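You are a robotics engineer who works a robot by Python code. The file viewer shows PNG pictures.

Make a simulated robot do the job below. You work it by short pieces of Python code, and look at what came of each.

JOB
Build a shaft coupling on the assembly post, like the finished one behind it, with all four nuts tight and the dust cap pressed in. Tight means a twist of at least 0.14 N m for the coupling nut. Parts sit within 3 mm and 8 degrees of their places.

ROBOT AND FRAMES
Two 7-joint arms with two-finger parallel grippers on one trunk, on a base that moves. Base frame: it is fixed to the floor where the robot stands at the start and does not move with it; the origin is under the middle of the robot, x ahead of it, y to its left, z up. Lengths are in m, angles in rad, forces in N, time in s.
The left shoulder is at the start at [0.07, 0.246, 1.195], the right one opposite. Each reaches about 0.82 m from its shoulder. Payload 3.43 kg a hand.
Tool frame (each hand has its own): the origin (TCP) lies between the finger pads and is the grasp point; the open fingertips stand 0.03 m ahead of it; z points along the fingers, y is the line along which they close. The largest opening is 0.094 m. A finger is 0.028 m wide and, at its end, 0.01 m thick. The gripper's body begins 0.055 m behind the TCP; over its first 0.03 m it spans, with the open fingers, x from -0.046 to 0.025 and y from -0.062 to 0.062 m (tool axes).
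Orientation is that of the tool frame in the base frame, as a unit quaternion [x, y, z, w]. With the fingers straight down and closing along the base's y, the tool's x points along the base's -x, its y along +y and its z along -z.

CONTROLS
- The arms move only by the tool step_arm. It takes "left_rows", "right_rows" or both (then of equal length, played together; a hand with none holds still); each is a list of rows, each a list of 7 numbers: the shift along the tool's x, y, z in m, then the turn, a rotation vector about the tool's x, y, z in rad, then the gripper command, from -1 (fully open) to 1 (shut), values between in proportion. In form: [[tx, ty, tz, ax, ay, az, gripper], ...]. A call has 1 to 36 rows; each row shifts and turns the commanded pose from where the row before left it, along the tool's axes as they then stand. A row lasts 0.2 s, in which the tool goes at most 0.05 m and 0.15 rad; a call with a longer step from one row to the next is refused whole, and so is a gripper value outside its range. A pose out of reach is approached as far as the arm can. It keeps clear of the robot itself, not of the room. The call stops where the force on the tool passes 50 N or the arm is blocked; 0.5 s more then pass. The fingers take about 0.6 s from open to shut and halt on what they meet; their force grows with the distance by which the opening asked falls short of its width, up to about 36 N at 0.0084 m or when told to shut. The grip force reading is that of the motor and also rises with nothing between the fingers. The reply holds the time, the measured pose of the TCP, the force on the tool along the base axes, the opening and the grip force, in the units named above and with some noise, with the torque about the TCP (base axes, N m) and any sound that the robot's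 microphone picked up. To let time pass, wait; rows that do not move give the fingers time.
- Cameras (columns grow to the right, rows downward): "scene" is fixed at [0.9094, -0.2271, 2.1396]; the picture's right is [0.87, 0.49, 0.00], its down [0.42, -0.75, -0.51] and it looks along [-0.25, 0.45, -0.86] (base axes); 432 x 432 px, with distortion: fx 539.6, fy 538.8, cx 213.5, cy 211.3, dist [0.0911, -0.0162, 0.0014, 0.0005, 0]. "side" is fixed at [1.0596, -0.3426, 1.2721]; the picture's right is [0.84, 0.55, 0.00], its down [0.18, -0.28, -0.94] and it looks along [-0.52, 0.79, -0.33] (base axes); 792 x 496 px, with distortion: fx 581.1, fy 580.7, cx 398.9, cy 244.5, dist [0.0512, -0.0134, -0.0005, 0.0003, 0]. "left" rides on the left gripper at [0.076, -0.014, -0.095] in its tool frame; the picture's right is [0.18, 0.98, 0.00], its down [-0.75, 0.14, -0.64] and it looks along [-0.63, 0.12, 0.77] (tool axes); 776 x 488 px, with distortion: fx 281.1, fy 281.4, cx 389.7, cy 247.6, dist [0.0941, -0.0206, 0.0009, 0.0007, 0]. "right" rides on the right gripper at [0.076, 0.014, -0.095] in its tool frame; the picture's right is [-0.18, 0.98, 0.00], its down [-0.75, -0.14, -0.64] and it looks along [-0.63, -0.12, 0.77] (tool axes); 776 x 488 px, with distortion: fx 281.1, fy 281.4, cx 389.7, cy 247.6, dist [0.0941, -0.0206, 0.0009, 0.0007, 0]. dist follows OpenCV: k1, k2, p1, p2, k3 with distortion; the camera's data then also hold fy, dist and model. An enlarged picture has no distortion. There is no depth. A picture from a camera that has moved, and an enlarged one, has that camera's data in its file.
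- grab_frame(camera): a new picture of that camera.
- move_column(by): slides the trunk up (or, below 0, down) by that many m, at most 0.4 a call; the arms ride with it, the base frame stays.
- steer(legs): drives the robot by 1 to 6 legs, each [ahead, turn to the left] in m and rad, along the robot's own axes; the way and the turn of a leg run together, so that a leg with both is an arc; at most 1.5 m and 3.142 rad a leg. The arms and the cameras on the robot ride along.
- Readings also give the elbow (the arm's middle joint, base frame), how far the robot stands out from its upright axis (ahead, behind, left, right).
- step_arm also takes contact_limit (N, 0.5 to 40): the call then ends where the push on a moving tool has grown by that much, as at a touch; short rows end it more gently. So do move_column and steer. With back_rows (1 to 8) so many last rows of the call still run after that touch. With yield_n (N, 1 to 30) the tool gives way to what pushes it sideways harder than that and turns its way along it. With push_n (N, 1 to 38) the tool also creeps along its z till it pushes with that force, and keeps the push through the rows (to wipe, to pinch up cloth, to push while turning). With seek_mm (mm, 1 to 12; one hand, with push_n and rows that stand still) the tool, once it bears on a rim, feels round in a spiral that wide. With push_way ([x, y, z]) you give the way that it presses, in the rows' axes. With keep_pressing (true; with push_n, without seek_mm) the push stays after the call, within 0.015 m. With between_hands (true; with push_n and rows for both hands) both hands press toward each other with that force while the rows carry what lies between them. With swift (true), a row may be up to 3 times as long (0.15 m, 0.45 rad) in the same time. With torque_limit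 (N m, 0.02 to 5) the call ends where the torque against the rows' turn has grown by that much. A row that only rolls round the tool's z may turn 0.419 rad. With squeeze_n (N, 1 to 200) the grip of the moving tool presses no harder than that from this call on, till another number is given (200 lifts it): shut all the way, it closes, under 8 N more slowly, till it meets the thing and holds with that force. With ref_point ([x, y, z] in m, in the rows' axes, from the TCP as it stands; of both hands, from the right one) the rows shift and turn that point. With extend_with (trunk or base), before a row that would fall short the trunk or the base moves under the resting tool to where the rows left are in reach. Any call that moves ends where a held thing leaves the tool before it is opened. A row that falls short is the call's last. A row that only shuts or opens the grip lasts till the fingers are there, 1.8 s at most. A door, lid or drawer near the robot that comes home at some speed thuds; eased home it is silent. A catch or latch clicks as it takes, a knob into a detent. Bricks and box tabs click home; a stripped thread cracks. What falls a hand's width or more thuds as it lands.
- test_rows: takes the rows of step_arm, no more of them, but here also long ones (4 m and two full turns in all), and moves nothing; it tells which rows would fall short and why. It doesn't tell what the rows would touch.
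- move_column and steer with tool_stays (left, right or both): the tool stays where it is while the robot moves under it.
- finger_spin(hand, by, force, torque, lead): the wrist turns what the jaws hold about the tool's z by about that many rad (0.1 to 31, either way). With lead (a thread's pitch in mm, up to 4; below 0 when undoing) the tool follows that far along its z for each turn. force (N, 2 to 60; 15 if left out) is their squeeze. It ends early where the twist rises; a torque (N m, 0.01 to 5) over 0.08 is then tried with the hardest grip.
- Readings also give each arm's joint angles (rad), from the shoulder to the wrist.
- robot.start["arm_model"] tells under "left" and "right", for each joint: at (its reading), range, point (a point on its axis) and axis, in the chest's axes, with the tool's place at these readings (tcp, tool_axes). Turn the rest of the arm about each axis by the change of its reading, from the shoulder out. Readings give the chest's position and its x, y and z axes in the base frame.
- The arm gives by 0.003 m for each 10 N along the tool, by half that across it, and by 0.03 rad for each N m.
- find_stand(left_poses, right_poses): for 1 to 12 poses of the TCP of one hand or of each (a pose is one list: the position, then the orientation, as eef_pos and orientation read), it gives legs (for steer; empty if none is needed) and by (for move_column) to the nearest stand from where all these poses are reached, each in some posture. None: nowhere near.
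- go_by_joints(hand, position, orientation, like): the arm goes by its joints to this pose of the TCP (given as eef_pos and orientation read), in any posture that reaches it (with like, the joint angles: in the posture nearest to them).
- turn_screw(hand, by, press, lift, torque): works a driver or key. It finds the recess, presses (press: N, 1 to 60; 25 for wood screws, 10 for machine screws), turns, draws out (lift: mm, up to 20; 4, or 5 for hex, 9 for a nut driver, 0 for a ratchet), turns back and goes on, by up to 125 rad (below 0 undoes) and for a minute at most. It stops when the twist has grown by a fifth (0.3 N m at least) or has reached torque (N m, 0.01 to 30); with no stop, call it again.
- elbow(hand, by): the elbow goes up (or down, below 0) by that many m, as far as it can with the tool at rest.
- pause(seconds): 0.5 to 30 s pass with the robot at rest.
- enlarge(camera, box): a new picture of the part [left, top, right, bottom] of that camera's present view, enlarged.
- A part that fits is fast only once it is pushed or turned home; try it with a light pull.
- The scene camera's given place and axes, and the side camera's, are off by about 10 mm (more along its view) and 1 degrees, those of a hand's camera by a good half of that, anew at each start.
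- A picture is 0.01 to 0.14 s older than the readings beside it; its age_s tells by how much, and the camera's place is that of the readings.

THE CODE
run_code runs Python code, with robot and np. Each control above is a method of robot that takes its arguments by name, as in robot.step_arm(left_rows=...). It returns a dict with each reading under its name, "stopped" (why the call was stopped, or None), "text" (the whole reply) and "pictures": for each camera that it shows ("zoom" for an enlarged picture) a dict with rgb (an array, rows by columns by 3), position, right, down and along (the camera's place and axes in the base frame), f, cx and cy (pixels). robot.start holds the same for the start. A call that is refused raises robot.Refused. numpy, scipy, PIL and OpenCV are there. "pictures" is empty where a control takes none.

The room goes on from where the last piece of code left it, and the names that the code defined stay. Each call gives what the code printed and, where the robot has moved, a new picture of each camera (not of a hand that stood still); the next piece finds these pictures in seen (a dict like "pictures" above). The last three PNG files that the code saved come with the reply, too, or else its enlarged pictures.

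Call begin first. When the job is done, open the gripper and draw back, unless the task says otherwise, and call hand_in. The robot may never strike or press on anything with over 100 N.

Request:
begin()

```text
The code runs in /workdir/runs/start0.
time_s: 0.0
left_eef_pos: [0.3833, 0.4731, 1.1904]
left_orientation: [0.0, 1.0, 0.0, 0.001]
left_force: [-0.3, -0.3, -0.4]
left_wrist_torque: [-0.01, -0.01, 0.0]
left_finger_gap: 0.0941
left_grip_force: 0.0
left_joint angles: [2.813, -0.18, -0.853, 1.833, 0.81, -1.473, -0.511]
left_elbow: [0.1803, 0.2158, 1.4626]
right_eef_pos: [0.3551, 0.0459, 1.1557]
right_orientation: [0.001, 1.0, 0.0, 0.001]
right_force: [0.1, -0.2, 0.6]
right_wrist_torque: [0.0, 0.0, -0.01]
right_finger_gap: 0.0938
right_grip_force: 0.0
right_joint angles: [2.674, 0.073, 1.03, 1.801, 2.271, 1.403, -2.384]
right_elbow: [0.2163, -0.2434, 1.4461]
trunk travel left (down, up): [-0.775, 0.065]
robot x, y, heading: [-0.0002, 0.0034, 0.001]
stands out: [0.44, 0.272, 0.534, 0.316]
chest position: [-0.0006, -0.0002, 1.1954]
chest axes: [[1.0, 0.0, -0.0001], [0.0, 1.0, -0.0001], [0.0001, 0.0001, 1.0]]
at 0 s; pictures: scene, right, left, side
```

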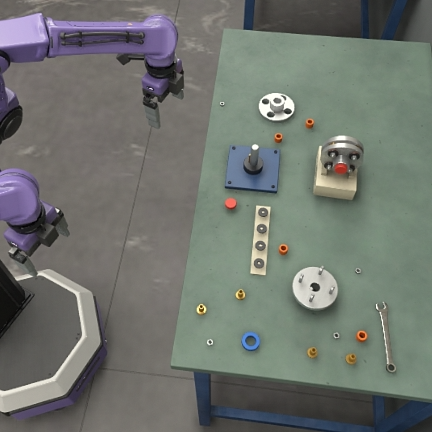

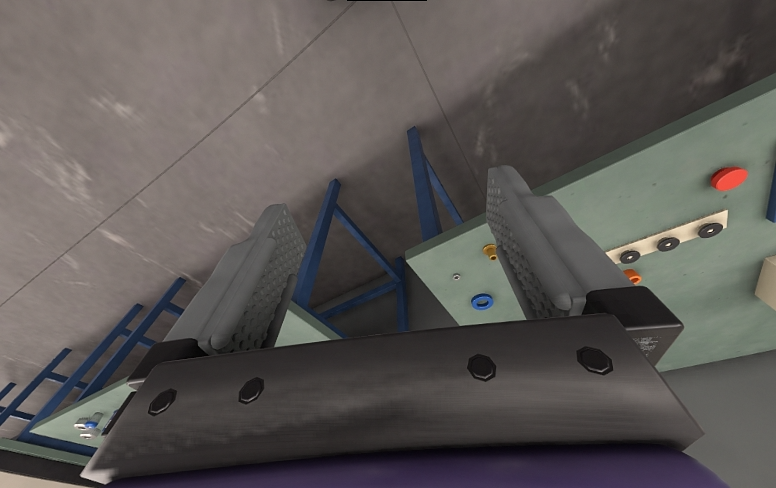

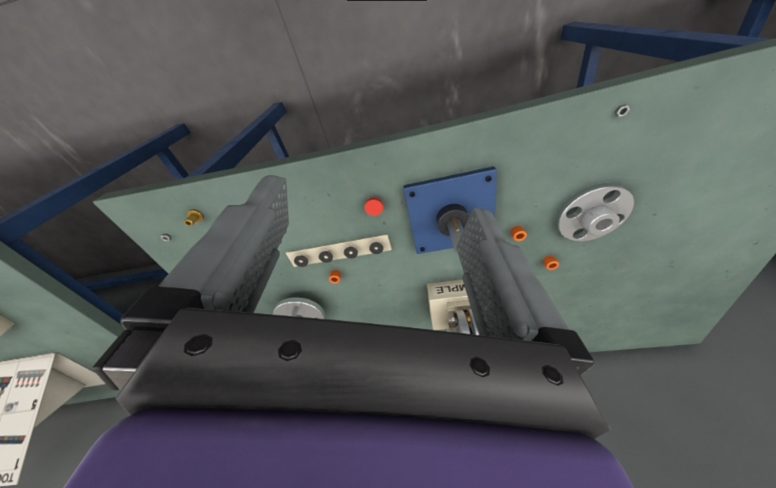

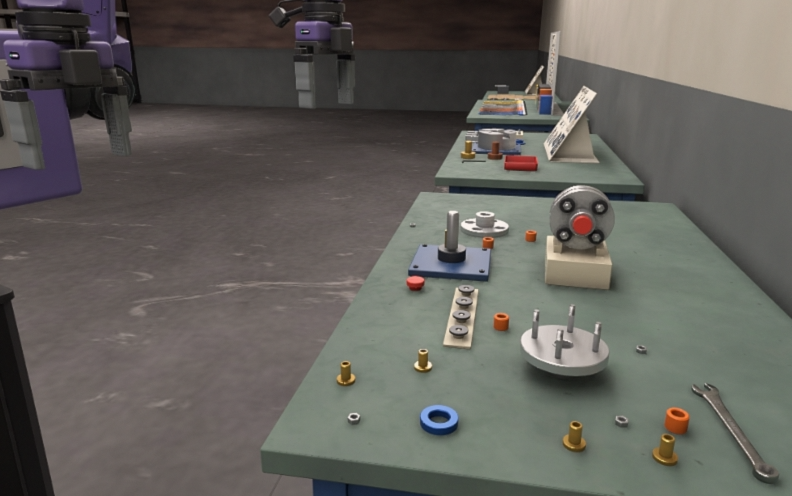

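```python
from PIL import Image
import cv2, json
print(robot.start.keys())
print(robot.start['arm_model'])
for k,v in robot.start['pictures'].items():
    print(k,{a:b for a,b in v.items() if a!='rgb'})
r=robot.enlarge(camera='side',box=[530,175,640,295])
Image.fromarray(r['pictures']['zoom']['rgb']).save('a.png')
print({a:b for a,b in r['pictures']['zoom'].items() if a!='rgb'}, r['pictures']['zoom']['rgb'].shape)
r=robot.enlarge(camera='scene',box=[305,125,380,205])
Image.fromarray(r['pictures']['zoom']['rgb']).save('b.png')
r=robot.enlarge(camera='side',box=[395,195,545,305])
Image.fromarray(r['pictures']['zoom']['rgb']).save('c.png')
```

```text
dict_keys(['stopped', 'text', 'time_s', 'left_eef_pos', 'left_orientation', 'left_force', 'left_wrist_torque', 'left_finger_gap', 'left_grip_force', 'left_joint angles', 'left_elbow', 'right_eef_pos', 'right_orientation', 'right_force', 'right_wrist_torque', 'right_finger_gap', 'right_grip_force', 'right_joint angles', 'right_elbow', 'trunk travel left (down, up)', 'robot x, y, heading', 'stands out', 'chest position', 'chest axes', 'pictures', 'arm_model'])
{'left': {'at': [2.81312, -0.17994, -0.85434, 1.83225, 0.81036, -1.47376, -0.51191], 'range': [[-1.15192, 2.96706], [-0.40143, 2.56563], [-2.56563, 2.56563], [0.03491, 2.51327], [-2.86234, 2.86234], [-2.86234, 2.86234], [-3.00197, 3.00197]], 'point': [[0.0699, 0.1769, 0.0001], [0.0699, 0.2461, 0.0001], [0.0974, 0.2306, 0.081], [0.1815, 0.2163, 0.2672], [0.2557, 0.2985, 0.2588], [0.3832, 0.472, 0.1857], [0.3832, 0.4721, 0.1307]], 'axis': [[0.0, -1.0, -0.0001], [-0.9465, 0.0, 0.3226], [-0.3174, 0.1791, -0.9312], [-0.6759, 0.6461, 0.3546], [-0.5605, -0.763, 0.3218], [0.4232, -0.7555, 0.5001], [-0.001, -0.0006, 1.0]], 'slides': [False, False, False, False, False, False, False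], 'tcp': [0.3833, 0.4722, -0.0043], 'tool_axes': [[-1.0, 0.0006, -0.001], [0.0006, 1.0, 0.0006], [0.001, 0.0006, -1.0]]}, 'right': {'at': [2.6735, 0.07383, 1.0294, 1.80135, 2.27067, 1.40307, -2.38395], 'range': [[-1.15192, 2.96706], [-0.40143, 2.56563], [-2.56563, 2.56563], [0.03491, 2.51327], [-2.86234, 2.86234], [-2.86234, 2.86234], [-3.00197, 3.00197]], 'point': [[0.0699, -0.1772, 0.0001], [0.0699, -0.2464, 0.0], [0.1089, -0.2528, 0.0774], [0.2146, -0.2425, 0.2525], [0.2708, -0.1479, 0.2369], [0.3556, 0.0451, 0.1517], [0.3556, 0.0452, 0.0967]], 'axis': [[0.0, -1.0, -0.0001], [0.8925, 0.0001, -0.4511], [0.4499, -0.0738, 0.89], [-0.7477, 0.5139, 0.4205], [0.3727, 0.8489, -0.3748], [-0.5946, 0.6294, -0.5002], [0.0005, 0.0004, -1.0]], 'slides': [False, False, False, False, False, False, False], 'tcp': [0.3557, 0.0452, -0.0383], 'tool_axes': [[-1.0, 0.0003, -0.0005], [0.0003, 1.0, 0.0004], [0.0005, 0.0004, -1.0]]}}
scene {'position': array([ 0.9094, -0.2271,  2.1396]), 'right': array([0.8717, 0.4901, 0.    ]), 'down': array([ 0.4203, -0.7476, -0.5142]), 'along': array([-0.252 ,  0.4482, -0.8577]), 'f': 539.6, 'cx': 213.5, 'cy': 211.3, 'fy': 538.8, 'dist': array([ 0.0911, -0.0162,  0.0014,  0.0005,  0.    ]), 'model': 'radial', 'age_s': 0.042}
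right {'position': array([0.28  , 0.0611, 1.2502]), 'right': array([ 1.848e-01,  9.828e-01, -1.000e-04]), 'down': array([ 0.7543, -0.1418,  0.6411]), 'along': array([ 0.6301, -0.1186, -0.7674]), 'f': 281.1, 'cx': 389.7, 'cy': 247.6, 'fy': 281.4, 'dist': array([ 0.0941, -0.0206,  0.0009,  0.0007,  0.    ]), 'model': 'radial', 'age_s': 0.026}
left {'position': array([0.3064, 0.4581, 1.285 ]), 'right': array([-1.838e-01,  9.829e-01, -2.000e-04]), 'down': array([0.7528, 0.141 , 0.6429]), 'along': array([ 0.6321,  0.1181, -0.7659]), 'f': 281.1, 'cx': 389.7, 'cy': 247.6, 'fy': 281.4, 'dist': array([ 0.0941, -0.0206,  0.0009,  0.0007,  0.    ]), 'model': 'radial', 'age_s': 0.03}
side {'position': array([ 1.0596, -0.3426,  1.2721]), 'right': array([0.837 , 0.5472, 0.    ]), 'down': array([ 0.1808, -0.2766, -0.9438]), 'along': array([-0.5165,  0.79  , -0.3305]), 'f': 581.1, 'cx': 398.9, 'cy': 244.5, 'fy': 580.7, 'dist': array([ 0.0512, -0.0134, -0.0005,  0.0003,  0.    ]), 'model': 'radial', 'age_s': 0.09}
{'position': array([ 1.0596, -0.3426,  1.2721]), 'right': array([0.837 , 0.5472, 0.    ]), 'down': array([ 0.1808, -0.2766, -0.9438]), 'along': array([-0.5165,  0.79  , -0.3305]), 'f': 2418.6, 'cx': -373.4, 'cy': 288.4, 'age_s': 0.09} (498, 792, 3)
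at 0 s; pictures: a.png, b.png, c.png
```

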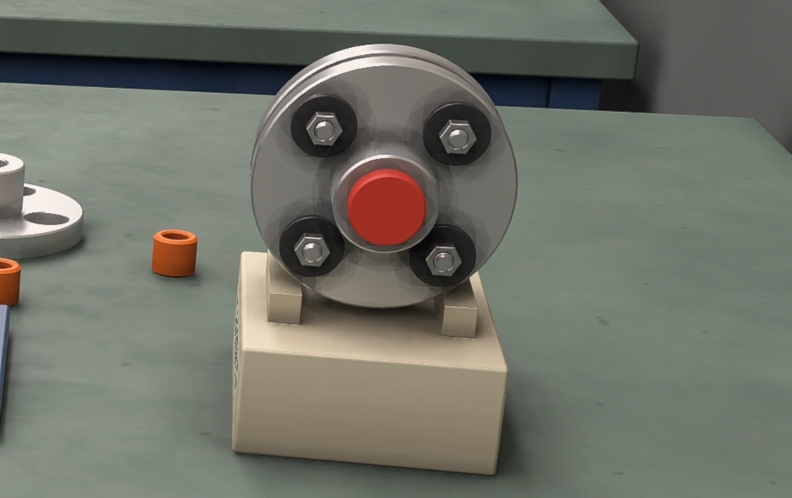

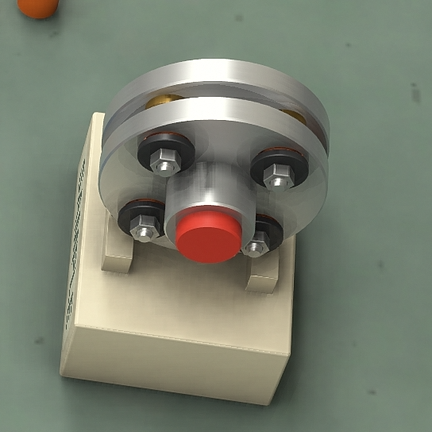

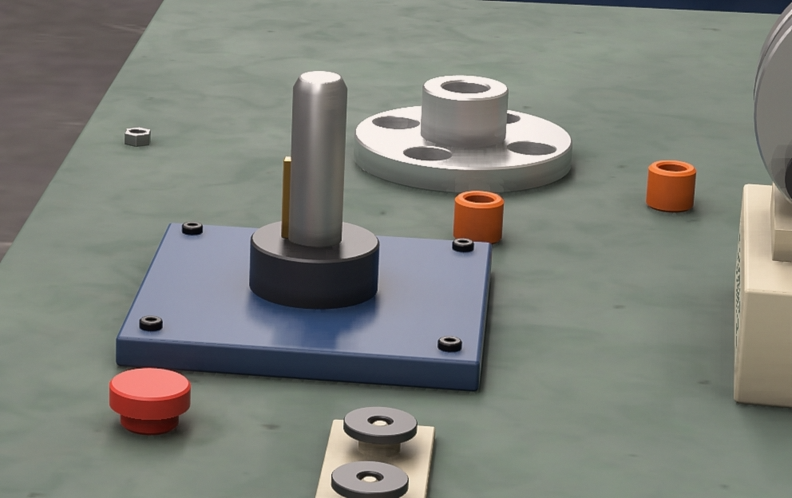

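```python
def zoom(cam,box,name):
    r=robot.enlarge(camera=cam,box=box)
    p=r['pictures']['zoom']
    Image.fromarray(p['rgb']).save(name)
    return p
z1=zoom('side',[490,285,660,395],'a.png')
z2=zoom('side',[320,340,500,450],'b.png')
z3=zoom('side',[550,370,792,490],'c.png')
```

```text
at 0 s; pictures: a.png, b.png, c.png
```

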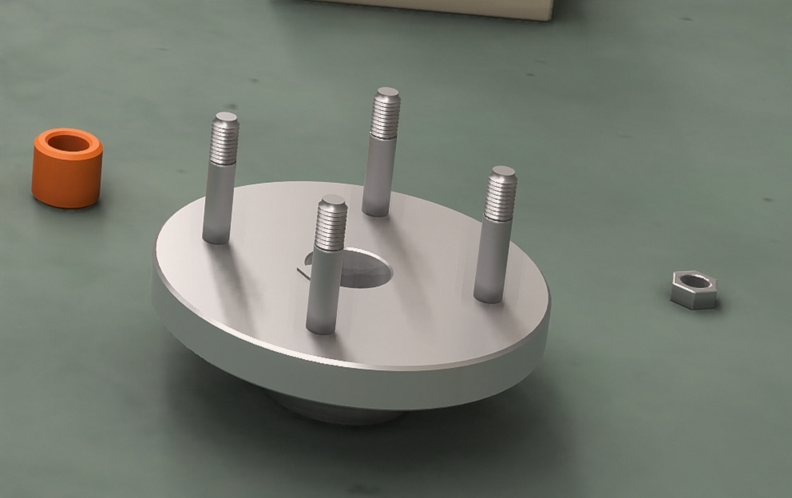

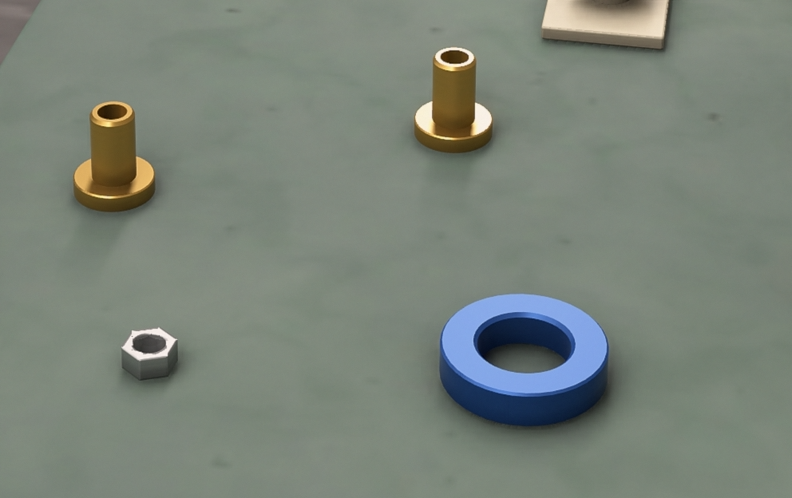

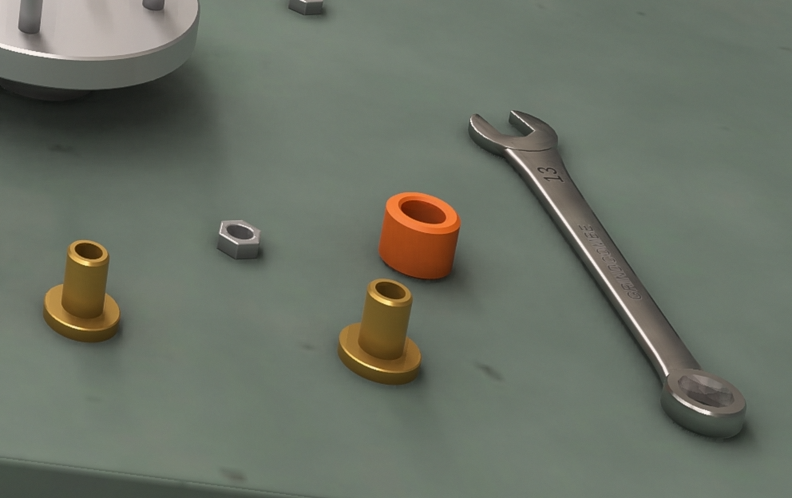

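```python
z4=zoom('scene',[280,250,355,325],'a.png')
z5=zoom('scene',[215,125,295,215],'b.png')
z6=zoom('scene',[250,80,325,155],'c.png')
```

```text
at 0 s; pictures: a.png, b.png, c.png
```

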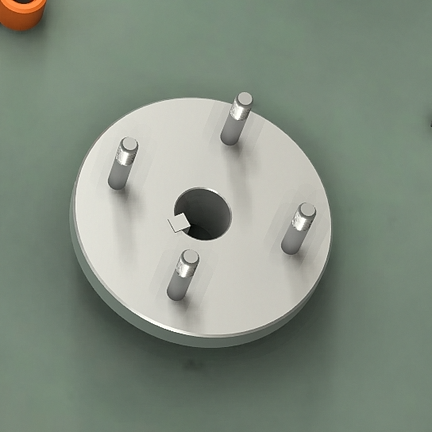

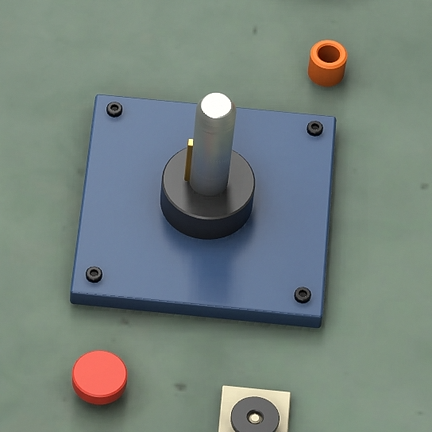

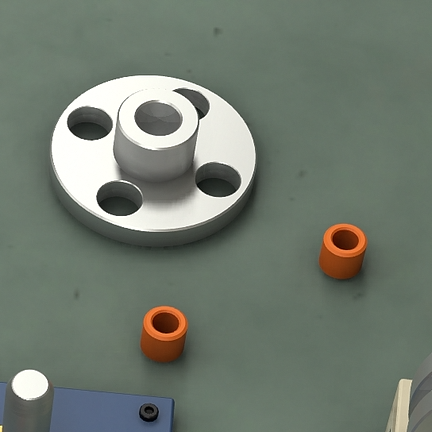

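```python
from scipy.spatial.transform import Rotation as Rot
np.set_printoptions(precision=4,suppress=True,linewidth=160)
def ray(p,u,v):
    f=p['f']; fy=p.get('fy',f)
    if 'dist' in p and p['dist'] is not None:
        K=np.array([[f,0,p['cx']],[0,fy,p['cy']],[0,0,1.]])
        x,y=cv2.undistortPointsIter(np.array([[[u,v]]],float),K,np.array(p['dist'],float),None,None,(3,100,1e-10))[0,0]
    else:
        x=(u-p['cx'])/f; y=(v-p['cy'])/fy
    d=x*np.array(p['right'])+y*np.array(p['down'])+np.array(p['along'])
    return np.array(p['position'],float),d/np.linalg.norm(d)
def proj(p,X):
    X=np.atleast_2d(X)-np.array(p['position'])
    c=np.stack([X@np.array(p['right']),X@np.array(p['down']),X@np.array(p['along'])],1)
    x=c[:,0]/c[:,2]; y=c[:,1]/c[:,2]
    if 'dist' in p and p['dist'] is not None:
        k1,k2,p1,p2,k3=p['dist']; r2=x*x+y*y; g=1+k1*r2+k2*r2**2+k3*r2**3
        x,y=x*g+2*p1*x*y+p2*(r2+2*x*x), y*g+p1*(r2+2*y*y)+2*p2*x*y
    return np.stack([p['f']*x+p['cx'],p.get('fy',p['f'])*y+p['cy']],1)
def tri(*obs):
    A=np.zeros((3,3));b=np.zeros(3);rs=[]
    for p,u,v in obs:
        o,d=ray(p,u,v);M=np.eye(3)-np.outer(d,d);A+=M;b+=M@o;rs.append((o,M))
    X=np.linalg.solve(A,b)
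    return X,np.array([np.linalg.norm(M@(X-o)) for o,M in rs])
def onz(p,u,v,z):
    o,d=ray(p,u,v);return o+d*(z-o[2])/d[2]
S0=robot.start['pictures']
sc,sd=S0['scene'],S0['side']
pts={'cornerNear':((172,367),(262,450)),'cornerFar':((224,29),(420,192)),'cap':((230.5,202.5),(415.5,281)),'posttop':((255,146.5),(452.5,212.5)),
'ring':((251,340),(439,416)),'nutA':((210,342),(353.5,416)),'nutB':((336.5,335.5),(621.5,419)),'nutC':((358,270.5),(641.5,348)),'nutD':((222,103),(412.5,224)),
'hubL':((315.5,287),(563,343)),'hubU':((277.5,100.5),(485,214))}
for k,(a,b) in pts.items():
    print(k,*tri((sc,*a),(sd,*b)))
```

```text
cornerNear [0.6519 0.0203 0.8523] [0.0059 0.0059]
cornerFar [0.1959 1.1038 0.8487] [0.0059 0.0059]
cap [0.5587 0.4853 0.8641] [0.0039 0.0039]
posttop [0.5563 0.6249 0.9582] [0.0042 0.0042]
ring [0.7855 0.1696 0.8568] [0.0039 0.0039]
nutA [0.7016 0.116  0.8564] [0.0046 0.0046]
nutB [0.9613 0.2845 0.8538] [0.0016 0.0016]
nutC [0.944  0.472  0.8537] [0.0011 0.0011]
nutD [0.3566 0.8011 0.8551] [0.0046 0.0046]
hubL [0.867  0.3573 0.8908] [0.0031 0.0031]
hubU [0.5152 0.8658 0.8896] [0.0041 0.0041]
at 0 s; pictures: none, as the robot has not moved
```

```python
TH=0.398
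A_=np.array([np.cos(TH),np.sin(TH),0]);L_=np.array([-np.sin(TH),np.cos(TH),0])
pts.update({'sl1':((201.5,307),(345.5,363)),'sl2':((241,292),(423.5,351)),'sl3':((313,351),(575.5,424)),'sl4':((351.5,357),(667,436)),
'bu1':((362.5,334.5),(677.5,413)),'bu2':((283.5,247.5),(501.5,316)),'bu3':((278.5,136),(488.5,239)),'bu4':((310,121.5),(531,232)),
'w1':((259,263.5),(458.5,329)),'w2':((260.5,245.5),(461,314)),'w3':((262,229),(463.5,300.5)),'w4':((263,212.5),(466,288.5)),'scap':((341.5,169),(582.5,224))})
P0={}
for k,(a,b) in pts.items():
    X,e=tri((sc,*a),(sd,*b));P0[k]=X
    print(k,X,'a,l',round(X@A_,3),round(X@L_,3),e)
def Rdown(yaw):  # yaw 0: camera toward -x, fingers close along y
    return Rot.from_euler('z',yaw)*Rot.from_quat([0,1,0,0])
def pose(X,yaw,z=None):
    X=np.array(X,float)
    if z is not None: X[2]=z
    return list(X)+list(Rdown(yaw).as_quat())
r=robot.find_stand(right_poses=[pose(P0[k],TH,0.88) for k in ['nutC','sl4','bu1','nutA','posttop']]+[pose(P0['posttop'],TH,1.05)],left_poses=[pose(P0[k],TH,0.88) for k in ['nutD','bu4','hubU','posttop']]+[pose(P0['posttop'],TH,1.05)])
print(r['text'])
```

```text
cornerNear [0.6519 0.0203 0.8523] a,l 0.609 -0.234 [0.0059 0.0059]
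cornerFar [0.1959 1.1038 0.8487] a,l 0.608 0.942 [0.0059 0.0059]
cap [0.5587 0.4853 0.8641] a,l 0.703 0.231 [0.0039 0.0039]
posttop [0.5563 0.6249 0.9582] a,l 0.755 0.361 [0.0042 0.0042]
ring [0.7855 0.1696 0.8568] a,l 0.79 -0.148 [0.0039 0.0039]
nutA [0.7016 0.116  0.8564] a,l 0.692 -0.165 [0.0046 0.0046]
nutB [0.9613 0.2845 0.8538] a,l 0.996 -0.11 [0.0016 0.0016]
nutC [0.944  0.472  0.8537] a,l 1.053 0.069 [0.0011 0.0011]
nutD [0.3566 0.8011 0.8551] a,l 0.639 0.6 [0.0046 0.0046]
hubL [0.867  0.3573 0.8908] a,l 0.938 -0.007 [0.0031 0.0031]
hubU [0.5152 0.8658 0.8896] a,l 0.811 0.598 [0.0041 0.0041]
sl1 [0.6442 0.1751 0.8788] a,l 0.662 -0.088 [0.0047 0.0047]
sl2 [0.7103 0.2593 0.8765] a,l 0.755 -0.036 [0.0038 0.0038]
sl3 [0.9273 0.2139 0.8761] a,l 0.938 -0.162 [0.0013 0.0013]
sl4 [1.0114 0.2458 0.8768] a,l 1.028 -0.165 [0.0003 0.0003]
bu1 [1.0138 0.3129 0.8663] a,l 1.056 -0.105 [0.0011 0.0011]
bu2 [0.7487 0.4289 0.869 ] a,l 0.856 0.105 [0.0029 0.0029]
bu3 [0.5737 0.7596 0.8687] a,l 0.823 0.478 [0.0032 0.0032]
bu4 [0.6322 0.8565 0.8685] a,l 0.915 0.545 [0.0033 0.0033]
w1 [0.7131 0.3555 0.8683] a,l 0.795 0.051 [0.0035 0.0035]
w2 [0.6923 0.4046 0.8673] a,l 0.795 0.105 [0.0039 0.0039]
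w3 [0.6732 0.4508 0.8678] a,l 0.795 0.155 [0.0042 0.0042]
w4 [0.6525 0.4995 0.8666] a,l 0.795 0.208 [0.0036 0.0036]
scap [0.7927 0.6667 0.9638] a,l 0.989 0.307 [0.0029 0.0029]
legs: None
by: None
at 0 s; pictures: scene, side
```

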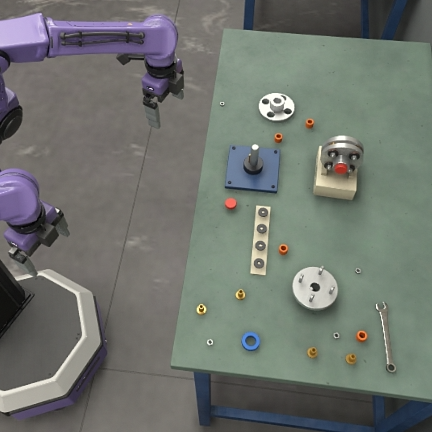

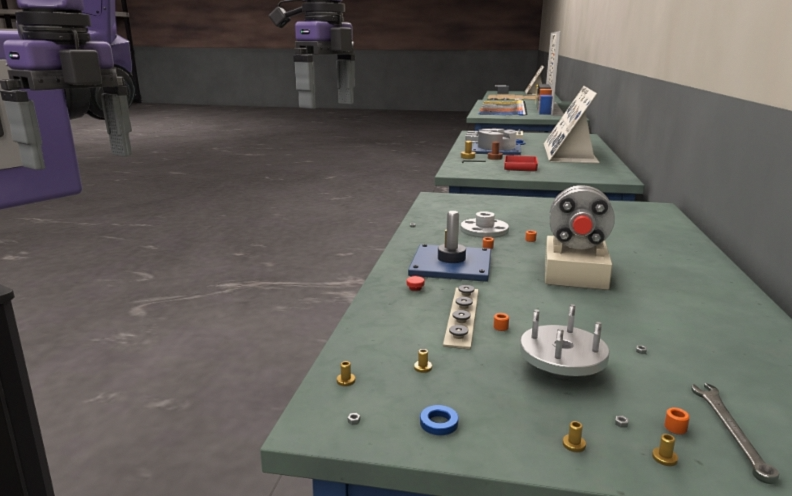

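```python
from scipy.optimize import least_squares
AM=robot.start['arm_model']
def fk(h,q,full=False):
    m=AM[h];R=np.eye(3);t=np.zeros(3);ptsj=[]
    for i in range(7):
        ax=np.array(m['axis'][i]);ax=ax/np.linalg.norm(ax);p=np.array(m['point'][i])
        ptsj.append(R@p+t)
        Ri=Rot.from_rotvec(ax*(q[i]-m['at'][i])).as_matrix()
        t=R@(p-Ri@p)+t;R=R@Ri
    P=R@np.array(m['tcp'])+t;Rt=R@np.array(m['tool_axes']).T
    return (P,Rt,ptsj) if full else (P,Rt)
def ik(h,P,R,q0=None):
    m=AM[h];lo,hi=np.array(m['range']).T
    if q0 is None:q0=np.array(m['at'])
    def f(q):
        p,r=fk(h,q);return np.r_[p-P,0.2*Rot.from_matrix(r@R.T).as_rotvec(),1e-3*(q-q0)]
    s=least_squares(f,np.clip(q0,lo+.03,hi-.03),bounds=(lo+.02,hi-.02))
    return s.x,np.linalg.norm(s.fun[:6])
for h in ['left','right']:
    p=np.array(AM[h]['point']);print(np.linalg.norm(p[3]-p[1]),np.linalg.norm(p[5]-p[3]),np.linalg.norm(p[5]-np.array(AM[h]['tcp'])))
for dz in [-0.33,-0.25,-0.18]:
  print('dz',dz)
  for y in [-0.45,-0.3,-0.1,0.1,0.2]:
    print(y,[round(ik('right',np.array([x,y,dz]),Rdown(0).as_matrix())[1],3) for x in [0.2,0.3,0.4,0.55,0.6,0.65,0.7]])
```

```text
0.2910068899527982 0.33571957047512135 0.1900001315789018
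0.2910490508488217 0.3357907086266682 0.19000005263157166
dz -0.33
-0.45 [np.float64(0.0), np.float64(0.0), np.float64(0.004), np.float64(0.033), np.float64(0.046), np.float64(0.062), np.float64(0.081)]
-0.3 [np.float64(0.048), np.float64(0.0), np.float64(0.0), np.float64(0.0), np.float64(0.008), np.float64(0.027), np.float64(0.049)]
-0.1 [np.float64(0.014), np.float64(0.0), np.float64(0.0), np.float64(0.0), np.float64(0.0), np.float64(0.005), np.float64(0.034)]
0.1 [np.float64(0.0), np.float64(0.0), np.float64(0.0), np.float64(0.0), np.float64(0.017), np.float64(0.047), np.float64(0.079)]
0.2 [np.float64(0.0), np.float64(0.0), np.float64(0.0), np.float64(0.043), np.float64(0.067), np.float64(0.093), np.float64(0.121)]
dz -0.25
-0.45 [np.float64(0.035), np.float64(0.021), np.float64(0.017), np.float64(0.04), np.float64(0.052), np.float64(0.067), np.float64(0.084)]
-0.3 [np.float64(0.078), np.float64(0.011), np.float64(0.0), np.float64(0.0), np.float64(0.013), np.float64(0.03), np.float64(0.05)]
-0.1 [np.float64(0.039), np.float64(0.0), np.float64(0.0), np.float64(0.0), np.float64(0.0), np.float64(0.004), np.float64(0.031)]
0.1 [np.float64(0.0), np.float64(0.0), np.float64(0.0), np.float64(0.0), np.float64(0.008), np.float64(0.038), np.float64(0.069)]
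0.2 [np.float64(0.0), np.float64(0.0), np.float64(0.0), np.float64(0.036), np.float64(0.058), np.float64(0.084), np.float64(0.112)]
dz -0.18
-0.45 [np.float64(0.083), np.float64(0.058), np.float64(0.039), np.float64(0.051), np.float64(0.062), np.float64(0.075), np.float64(0.09)]
-0.3 [np.float64(0.094), np.float64(0.016), np.float64(0.0), np.float64(0.006), np.float64(0.021), np.float64(0.037), np.float64(0.056)]
-0.1 [np.float64(0.045), np.float64(0.0), np.float64(0.0), np.float64(0.0), np.float64(0.0), np.float64(0.009), np.float64(0.035)]
0.1 [np.float64(0.0), np.float64(0.0), np.float64(0.0), np.float64(0.0), np.float64(0.007), np.float64(0.036), np.float64(0.067)]
0.2 [np.float64(0.0), np.float64(0.0), np.float64(0.0), np.float64(0.034), np.float64(0.057), np.float64(0.082), np.float64(0.11)]
at 0 s; pictures: none, as the robot has not moved
```

```python
rng=np.random.default_rng(0)
import time
# fast FK
def _rod(a,t):
    K=np.array([[0,-a[2],a[1]],[a[2],0,-a[0]],[-a[1],a[0],0]]);return np.eye(3)+np.sin(t)*K+(1-np.cos(t))*K@K
_M={h:dict(ax=[np.array(a)/np.linalg.norm(a) for a in AM[h]['axis']],p=np.array(AM[h]['point']),at=np.array(AM[h]['at']),tcp=np.array(AM[h]['tcp']),R=Rot.from_matrix(np.array(AM[h]['tool_axes']).T).as_matrix(),lo=np.array(AM[h]['range'])[:,0],hi=np.array(AM[h]['range'])[:,1]) for h in AM}
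def fkj(h,q):
    m=_M[h];R=np.eye(3);t=np.zeros(3);ps=[];axs=[]
    for i in range(7):
        ps.append(R@m['p'][i]+t);axs.append(R@m['ax'][i])
        Ri=_rod(m['ax'][i],q[i]-m['at'][i]);t=R@(m['p'][i]-Ri@m['p'][i])+t;R=R@Ri
    P=R@m['tcp']+t;ps=np.array(ps);axs=np.array(axs)
    J=np.vstack([np.cross(axs,P-ps).T,0.2*axs.T])
    return P,R@m['R'],J,ps
def ik2(h,P,R,q0,mar=0.05):
    m=_M[h];q=np.clip(q0,m['lo']+mar,m['hi']-mar)
    for it in range(60):
        p,r,J,_=fkj(h,q);e=np.r_[P-p,0.2*cv2.Rodrigues(R@r.T)[0].ravel()]
        n=np.linalg.norm(e)
        if n<1e-4:break
        W=np.ones(7)
        for k in range(2):
            Jw=J*W;dq=Jw.T@np.linalg.solve(Jw@Jw.T+1e-4*np.eye(6),e)
            W[((q+dq>m['hi']-mar)&(q>=m['hi']-mar-1e-6))|((q+dq<m['lo']+mar)&(q<=m['lo']+mar+1e-6))]=0
        dq*=min(1,0.4/np.abs(dq).max());q=np.clip(q+dq,m['lo']+mar,m['hi']-mar)
    return q,n
def ikall(h,P,R,n=12):
    out=[]
    for i in range(n):
        q,e=ik2(h,P,R,rng.uniform(_M[h]['lo'],_M[h]['hi']))
        if e<5e-4:out.append(q)
    return out
t=time.time()
for dz in [-0.38,-0.30]:
  print('dz',dz)
  for y in [-0.45,-0.3,-0.1,0.1,0.2]:
    print(y,[len(ikall('right',np.array([x,y,dz]),Rdown(0).as_matrix(),10)) for x in [0.25,0.35,0.45,0.55,0.6,0.65]])
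print(time.time()-t)
for q in ikall('right',np.array([0.5,-0.35,-0.33]),Rdown(0).as_matrix(),20):print(q,fkj('right',q)[3][3])
print()
for q in ikall('right',np.array([0.4,0.05,-0.28]),Rdown(0).as_matrix(),20):print(q,fkj('right',q)[3][3])
```

```text
dz -0.38
-0.45 [7, 7, 4, 3, 4, 0]
-0.3 [6, 6, 4, 6, 4, 4]
-0.1 [6, 6, 4, 2, 7, 0]
0.1 [4, 3, 3, 3, 0, 0]
0.2 [3, 2, 0, 0, 0, 0]
dz -0.3
-0.45 [7, 6, 5, 8, 5, 5]
-0.3 [0, 4, 4, 6, 5, 4]
-0.1 [0, 5, 5, 7, 5, 3]
0.1 [2, 5, 7, 3, 0, 0]
0.2 [4, 2, 0, 0, 0, 0]
11.228119373321533
[ 2.1576  0.6497  0.2412  1.6696  1.9707  0.8074 -2.952 ] [ 0.2812 -0.416   0.1061]
[ 2.124  -0.0557 -0.3335  1.6695 -2.7075  0.6607  2.3113] [ 0.3309 -0.24    0.1285]
[ 0.5439 -0.3511 -2.5121  1.6696 -2.8121 -2.4413  0.2749] [ 0.2342 -0.1631 -0.2251]
[ 1.6273  1.0923  1.1047  1.6699  1.1694  1.3635 -2.952 ] [ 0.2271 -0.4912 -0.0044]
[ 1.8156  1.03    0.8535  1.6694 -1.1384 -1.2438  0.9149] [ 0.2377 -0.4832  0.0219]
[ 2.1945  0.3051 -0.0505  1.6696  2.7128  0.5964  2.952 ] [ 0.3108 -0.3349  0.1371]
[ 0.5416 -0.3483 -2.5156  1.6698 -1.5493  2.4448  1.5363] [ 0.2339 -0.1638 -0.2256]
[ 2.0233 -0.2702 -0.536   1.6694 -2.3476  0.8382  2.0237] [ 0.3355 -0.1838  0.1011]
[ 2.0834  0.8099  0.4239  1.6695  1.6954  0.9629 -2.8949] [ 0.2647 -0.4477  0.0788]
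[ 2.1926  0.2772 -0.0719  1.6696  2.7826  0.5895  2.9053] [ 0.3129 -0.3278  0.138 ]
[ 0.544  -0.3512 -2.5119  1.6696 -2.8123 -2.4412  0.2748] [ 0.2343 -0.163  -0.2251]
[ 0.5425  0.9372  2.5147  1.6699 -1.4364 -2.0023  1.1033] [ 0.1862 -0.4694 -0.1463]
[0.5512 0.9444 2.5008 1.67   0.3928 1.9924 2.9279] [ 0.1865 -0.4705 -0.1443]

[ 2.129  -0.128   0.8107  1.7227  1.9691  0.9179 -2.0349] [ 0.3219 -0.1882  0.1334]
[ 1.3787  0.2205  1.5009  1.7229  0.8061  1.7988 -2.1862] [ 0.3531 -0.2809 -0.0571]
[ 1.8518  0.0782  1.0605  1.7232  1.4618  1.2489 -1.9778] [ 0.3531 -0.2433  0.0668]
[ 1.6861  0.1545  1.2136  1.7229  1.2219  1.4451 -2.0208] [ 0.3594 -0.2636  0.0232]
[ 2.0584 -0.065   0.8734  1.723  -0.7884 -1.0008  1.678 ] [ 0.3327 -0.205   0.1179]
[ 1.3439  0.2224  1.5334  1.7231  0.758   1.8387 -2.2112] [ 0.3511 -0.2814 -0.066 ]
at 0 s; pictures: none, as the robot has not moved
```

```python
r=robot.steer(legs=[[0,1.446],[0.30,0],[0,0.398-1.446]])
print(r['text'])
```

```text
time_s: 8.4
left_eef_pos: [0.2116, 0.8812, 1.1897]
left_orientation: [-0.195, 0.981, 0.0, 0.0]
left_force: [-0.4, 0.3, -0.2]
left_wrist_torque: [-0.02, 0.0, -0.01]
left_finger_gap: 0.0941
left_grip_force: 0.1
left_joint angles: [2.815, -0.178, -0.853, 1.833, 0.806, -1.473, -0.511]
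left_elbow: [0.1197, 0.5644, 1.465]
right_eef_pos: [0.3489, 0.4743, 1.156]
right_orientation: [-0.194, 0.981, 0.0, 0.0]
right_force: [-0.2, -0.5, -0.4]
right_wrist_torque: [0.02, 0.0, 0.01]
right_finger_gap: 0.0938
right_grip_force: 0.0
right_joint angles: [2.67, 0.073, 1.03, 1.801, 2.269, 1.403, -2.382]
right_elbow: [0.3279, 0.1556, 1.4477]
trunk travel left (down, up): [-0.775, 0.065]
robot x, y, heading: [0.039, 0.2989, 0.389]
stands out: [0.44, 0.272, 0.535, 0.315]
chest position: [0.0378, 0.297, 1.1952]
chest axes: [[0.9243, 0.3816, 0.0], [-0.3816, 0.9243, -0.0006], [-0.0003, 0.0006, 1.0]]
at 8 s; pictures: scene, right, left, side
```

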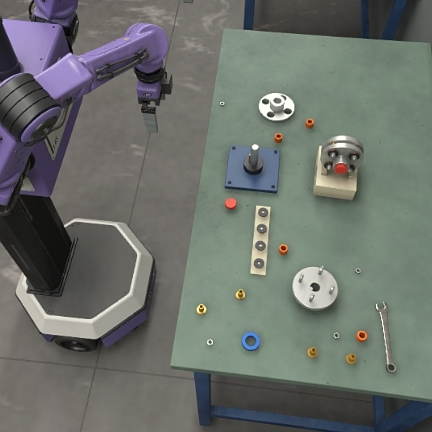

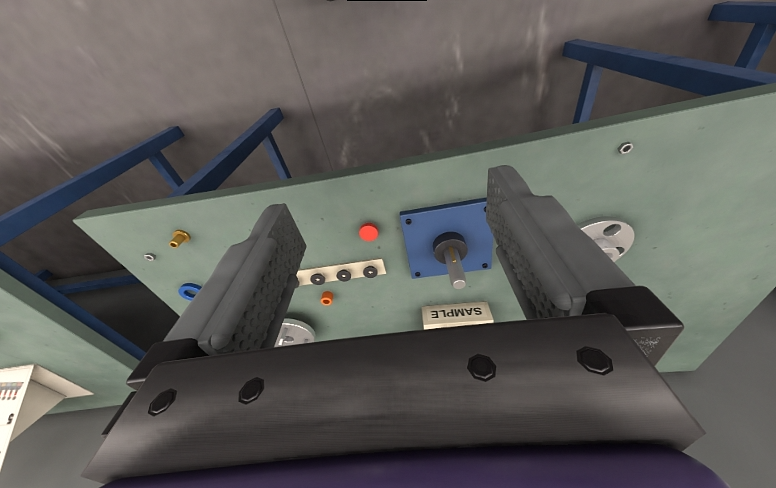

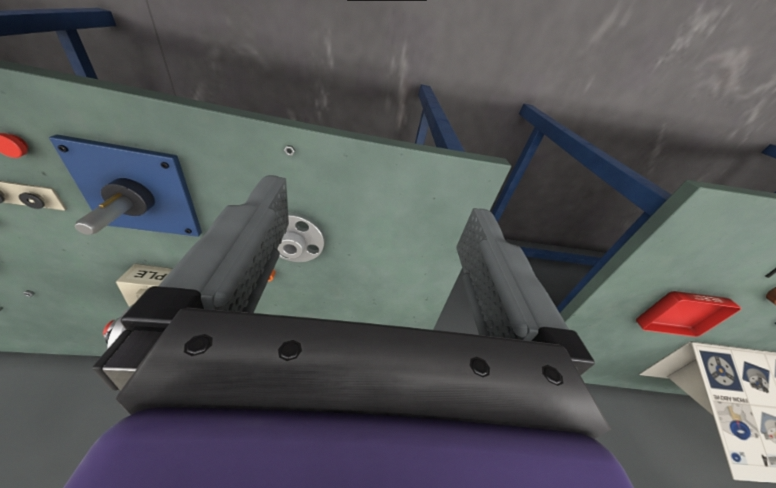

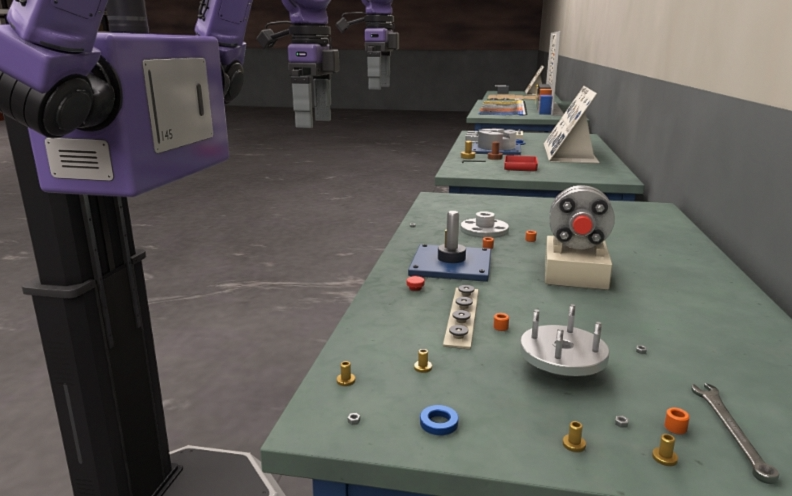

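```python
r=robot.steer(legs=[[0.24,0.008]])
print(r['text'])
```

```text
time_s: 10.4
left_eef_pos: [0.425, 0.9725, 1.1922]
left_orientation: [-0.199, 0.98, 0.0, 0.001]
left_force: [-0.6, 0.1, -0.1]
left_wrist_torque: [0.05, 0.0, 0.02]
left_finger_gap: 0.0941
left_grip_force: 0.1
left_joint angles: [2.815, -0.178, -0.853, 1.833, 0.806, -1.473, -0.511]
left_elbow: [0.3387, 0.6568, 1.4625]
right_eef_pos: [0.5663, 0.5677, 1.1582]
right_orientation: [-0.199, 0.98, 0.0, 0.002]
right_force: [-0.8, -0.5, 0.6]
right_wrist_torque: [0.0, -0.01, -0.01]
right_finger_gap: 0.0938
right_grip_force: 0.0
right_joint angles: [2.67, 0.073, 1.031, 1.801, 2.269, 1.403, -2.382]
right_elbow: [0.5493, 0.2475, 1.4477]
trunk travel left (down, up): [-0.775, 0.065]
robot x, y, heading: [0.2565, 0.3863, 0.396]
stands out: [0.437, 0.272, 0.535, 0.316]
chest position: [0.2562, 0.3892, 1.1948]
chest axes: [[0.9213, 0.3888, 0.0024], [-0.3888, 0.9213, -0.0001], [-0.0023, -0.0009, 1.0]]
at 10 s; pictures: scene, right, left, side
```

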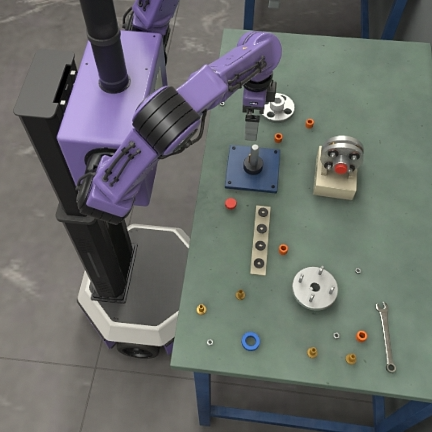

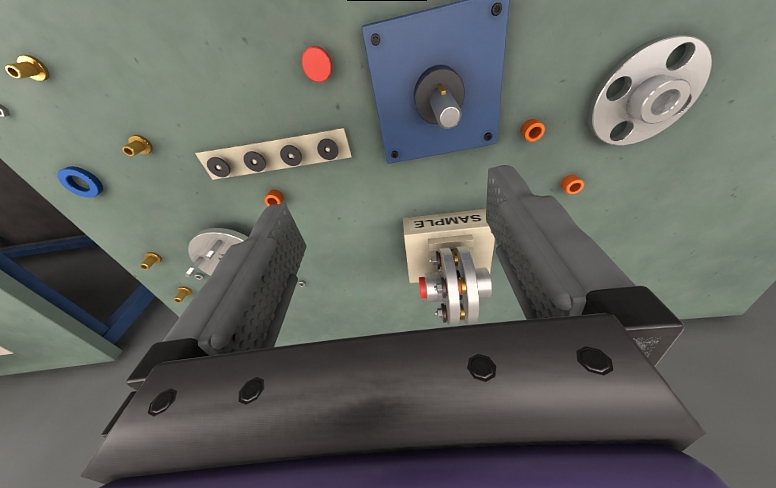

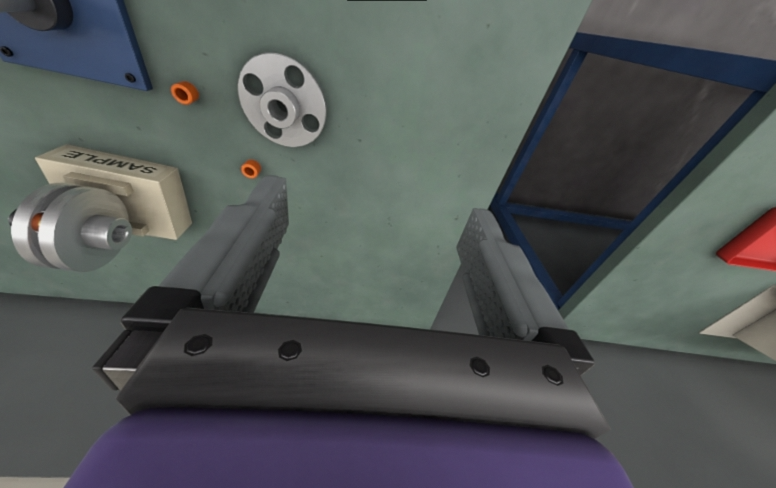

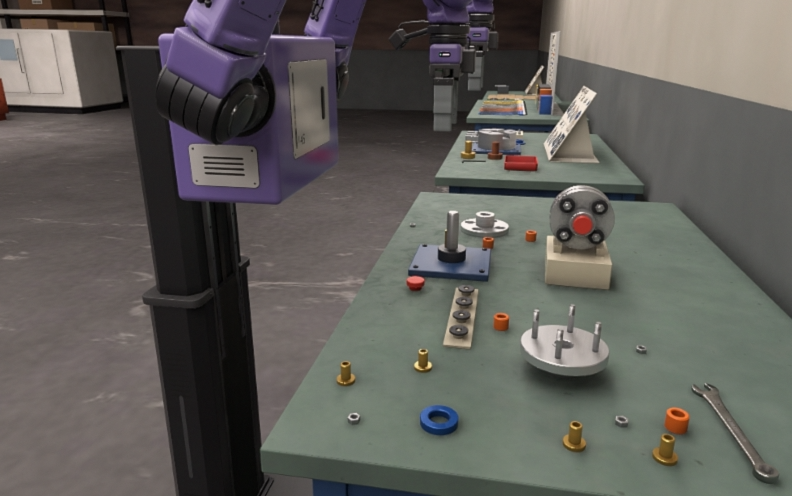

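```python
za=zoom('right',[400,240,510,330],'a.png')
zb=zoom('left',[0,175,140,280],'b.png')
zc=zoom('right',[380,50,510,140],'c.png')
print({a:b for a,b in za.items() if a!='rgb'})
r=robot.grab_frame(camera='right');print(r.keys(), r['text'])
```

```text
{'position': array([0.4896, 0.552 , 1.2505]), 'right': array([-0.2119,  0.9773,  0.0002]), 'down': array([0.7477, 0.162 , 0.644 ]), 'along': array([ 0.6293,  0.1367, -0.765 ]), 'f': 1536.0, 'cx': 36.9, 'cy': 41.2, 'age_s': 0.019}
dict_keys(['stopped', 'text', 'taken', 'pictures']) taken
at 10 s; pictures: a.png, b.png, c.png
```

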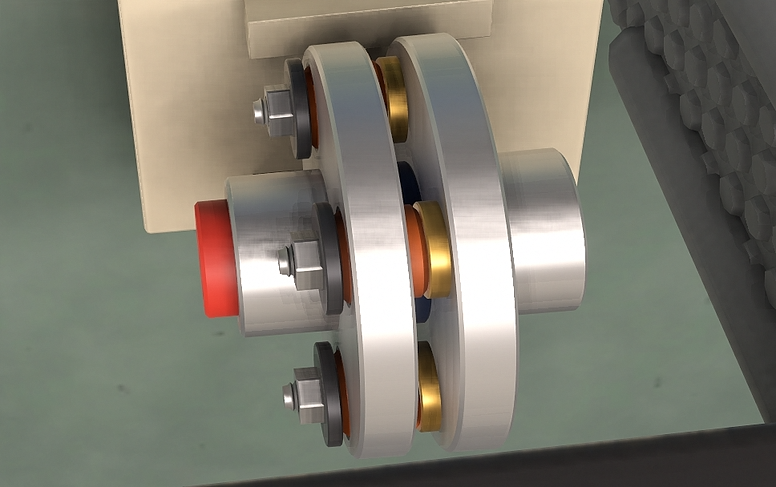

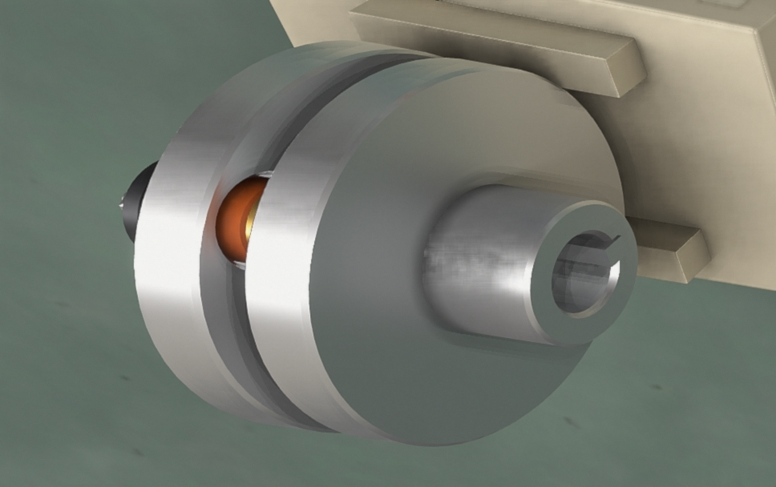

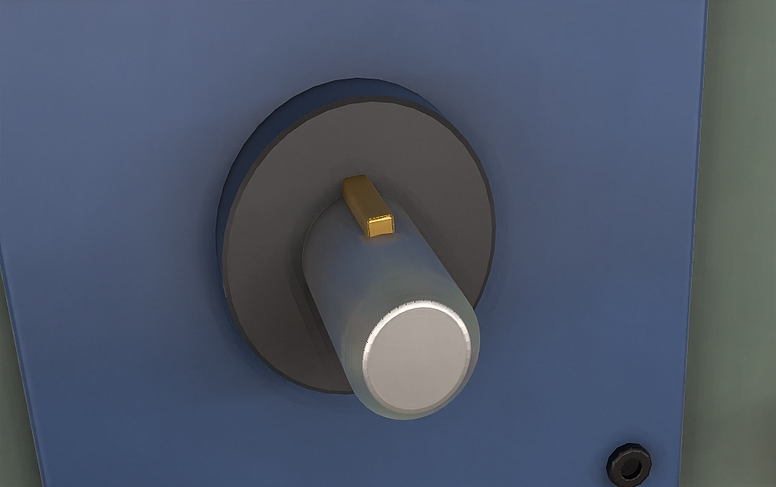

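```python
t=time.time()
for i in range(5):
    r=robot.pause(seconds=0.5)
    print(r['right_eef_pos'],r['right_orientation'],r['right_force'],r['right_wrist_torque'],r['right_finger_gap'],r['right_joint angles'],r['chest position'])
print(time.time()-t)
for i in range(4):
    p=robot.grab_frame(camera='right')['pictures']['right']
    print(p['position'],p['right'],p['along'],p['age_s'])
print(time.time()-t)
print(r['text'])
```

```text
[0.5682, 0.5686, 1.1565] [-0.198, 0.98, 0.0, 0.001] [-1.2, 0.3, 0.0] [-0.01, -0.03, 0.0] 0.0938 [2.67, 0.073, 1.03, 1.801, 2.269, 1.403, -2.382] [0.2579, 0.3871, 1.1954]
[0.5686, 0.5684, 1.1567] [-0.197, 0.98, 0.0, 0.001] [0.1, -0.4, -0.5] [-0.01, 0.01, -0.01] 0.0938 [2.67, 0.073, 1.03, 1.801, 2.269, 1.403, -2.382] [0.2591, 0.3885, 1.1944]
[0.5688, 0.5685, 1.1566] [-0.197, 0.98, 0.0, 0.001] [0.4, -1.1, 0.0] [0.05, 0.03, 0.0] 0.0938 [2.67, 0.073, 1.03, 1.801, 2.269, 1.403, -2.382] [0.2593, 0.3886, 1.1944]
[0.5688, 0.5685, 1.1566] [-0.197, 0.98, 0.0, 0.001] [0.0, -0.6, 0.5] [-0.02, -0.03, -0.03] 0.0938 [2.67, 0.073, 1.03, 1.801, 2.269, 1.403, -2.382] [0.2593, 0.3886, 1.1944]
[0.5687, 0.5684, 1.1566] [-0.197, 0.98, 0.0, 0.001] [-0.3, -0.3, 0.6] [0.03, 0.01, -0.01] 0.0938 [2.67, 0.073, 1.03, 1.801, 2.269, 1.403, -2.382] [0.2592, 0.3886, 1.1944]
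1.6863248348236084
[0.4917 0.5528 1.2491] [-0.2115  0.9774  0.001 ] [ 0.6269  0.1364 -0.767 ] 0.041
[0.4917 0.5528 1.2491] [-0.2115  0.9774  0.001 ] [ 0.6269  0.1364 -0.767 ] 0.041
[0.4917 0.5528 1.2491] [-0.2115  0.9774  0.001 ] [ 0.6269  0.1364 -0.767 ] 0.041
[0.4917 0.5528 1.2491] [-0.2115  0.9774  0.001 ] [ 0.6269  0.1364 -0.767 ] 0.041
6.916910409927368
time_s: 12.9
left_eef_pos: [0.4293, 0.9736, 1.1893]
left_orientation: [-0.198, 0.98, 0.0, -0.001]
left_force: [-0.4, 0.2, 0.1]
left_mean force: [0.04, 0.14, -0.16]
left_wrist_torque: [-0.02, 0.0, -0.01]
left_finger_gap: 0.0941
left_grip_force: 0.1
left_joint angles: [2.815, -0.178, -0.853, 1.833, 0.808, -1.473, -0.511]
left_elbow: [0.3387, 0.6568, 1.4625]
right_eef_pos: [0.5687, 0.5684, 1.1566]
right_orientation: [-0.197, 0.98, 0.0, 0.001]
right_force: [-0.3, -0.3, 0.6]
right_mean force: [0.41, -0.12, 0.08]
right_wrist_torque: [0.03, 0.01, -0.01]
right_finger_gap: 0.0938
right_grip_force: 0.0
right_joint angles: [2.67, 0.073, 1.03, 1.801, 2.269, 1.403, -2.382]
right_elbow: [0.5493, 0.2475, 1.4477]
trunk travel left (down, up): [-0.775, 0.065]
robot x, y, heading: [0.2564, 0.3863, 0.396]
stands out: [0.44, 0.272, 0.535, 0.316]
chest position: [0.2592, 0.3886, 1.1944]
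chest axes: [[0.9215, 0.3884, -0.0001], [-0.3884, 0.9215, -0.0001], [0.0001, 0.0002, 1.0]]
at 13 s; pictures: scene, side
```

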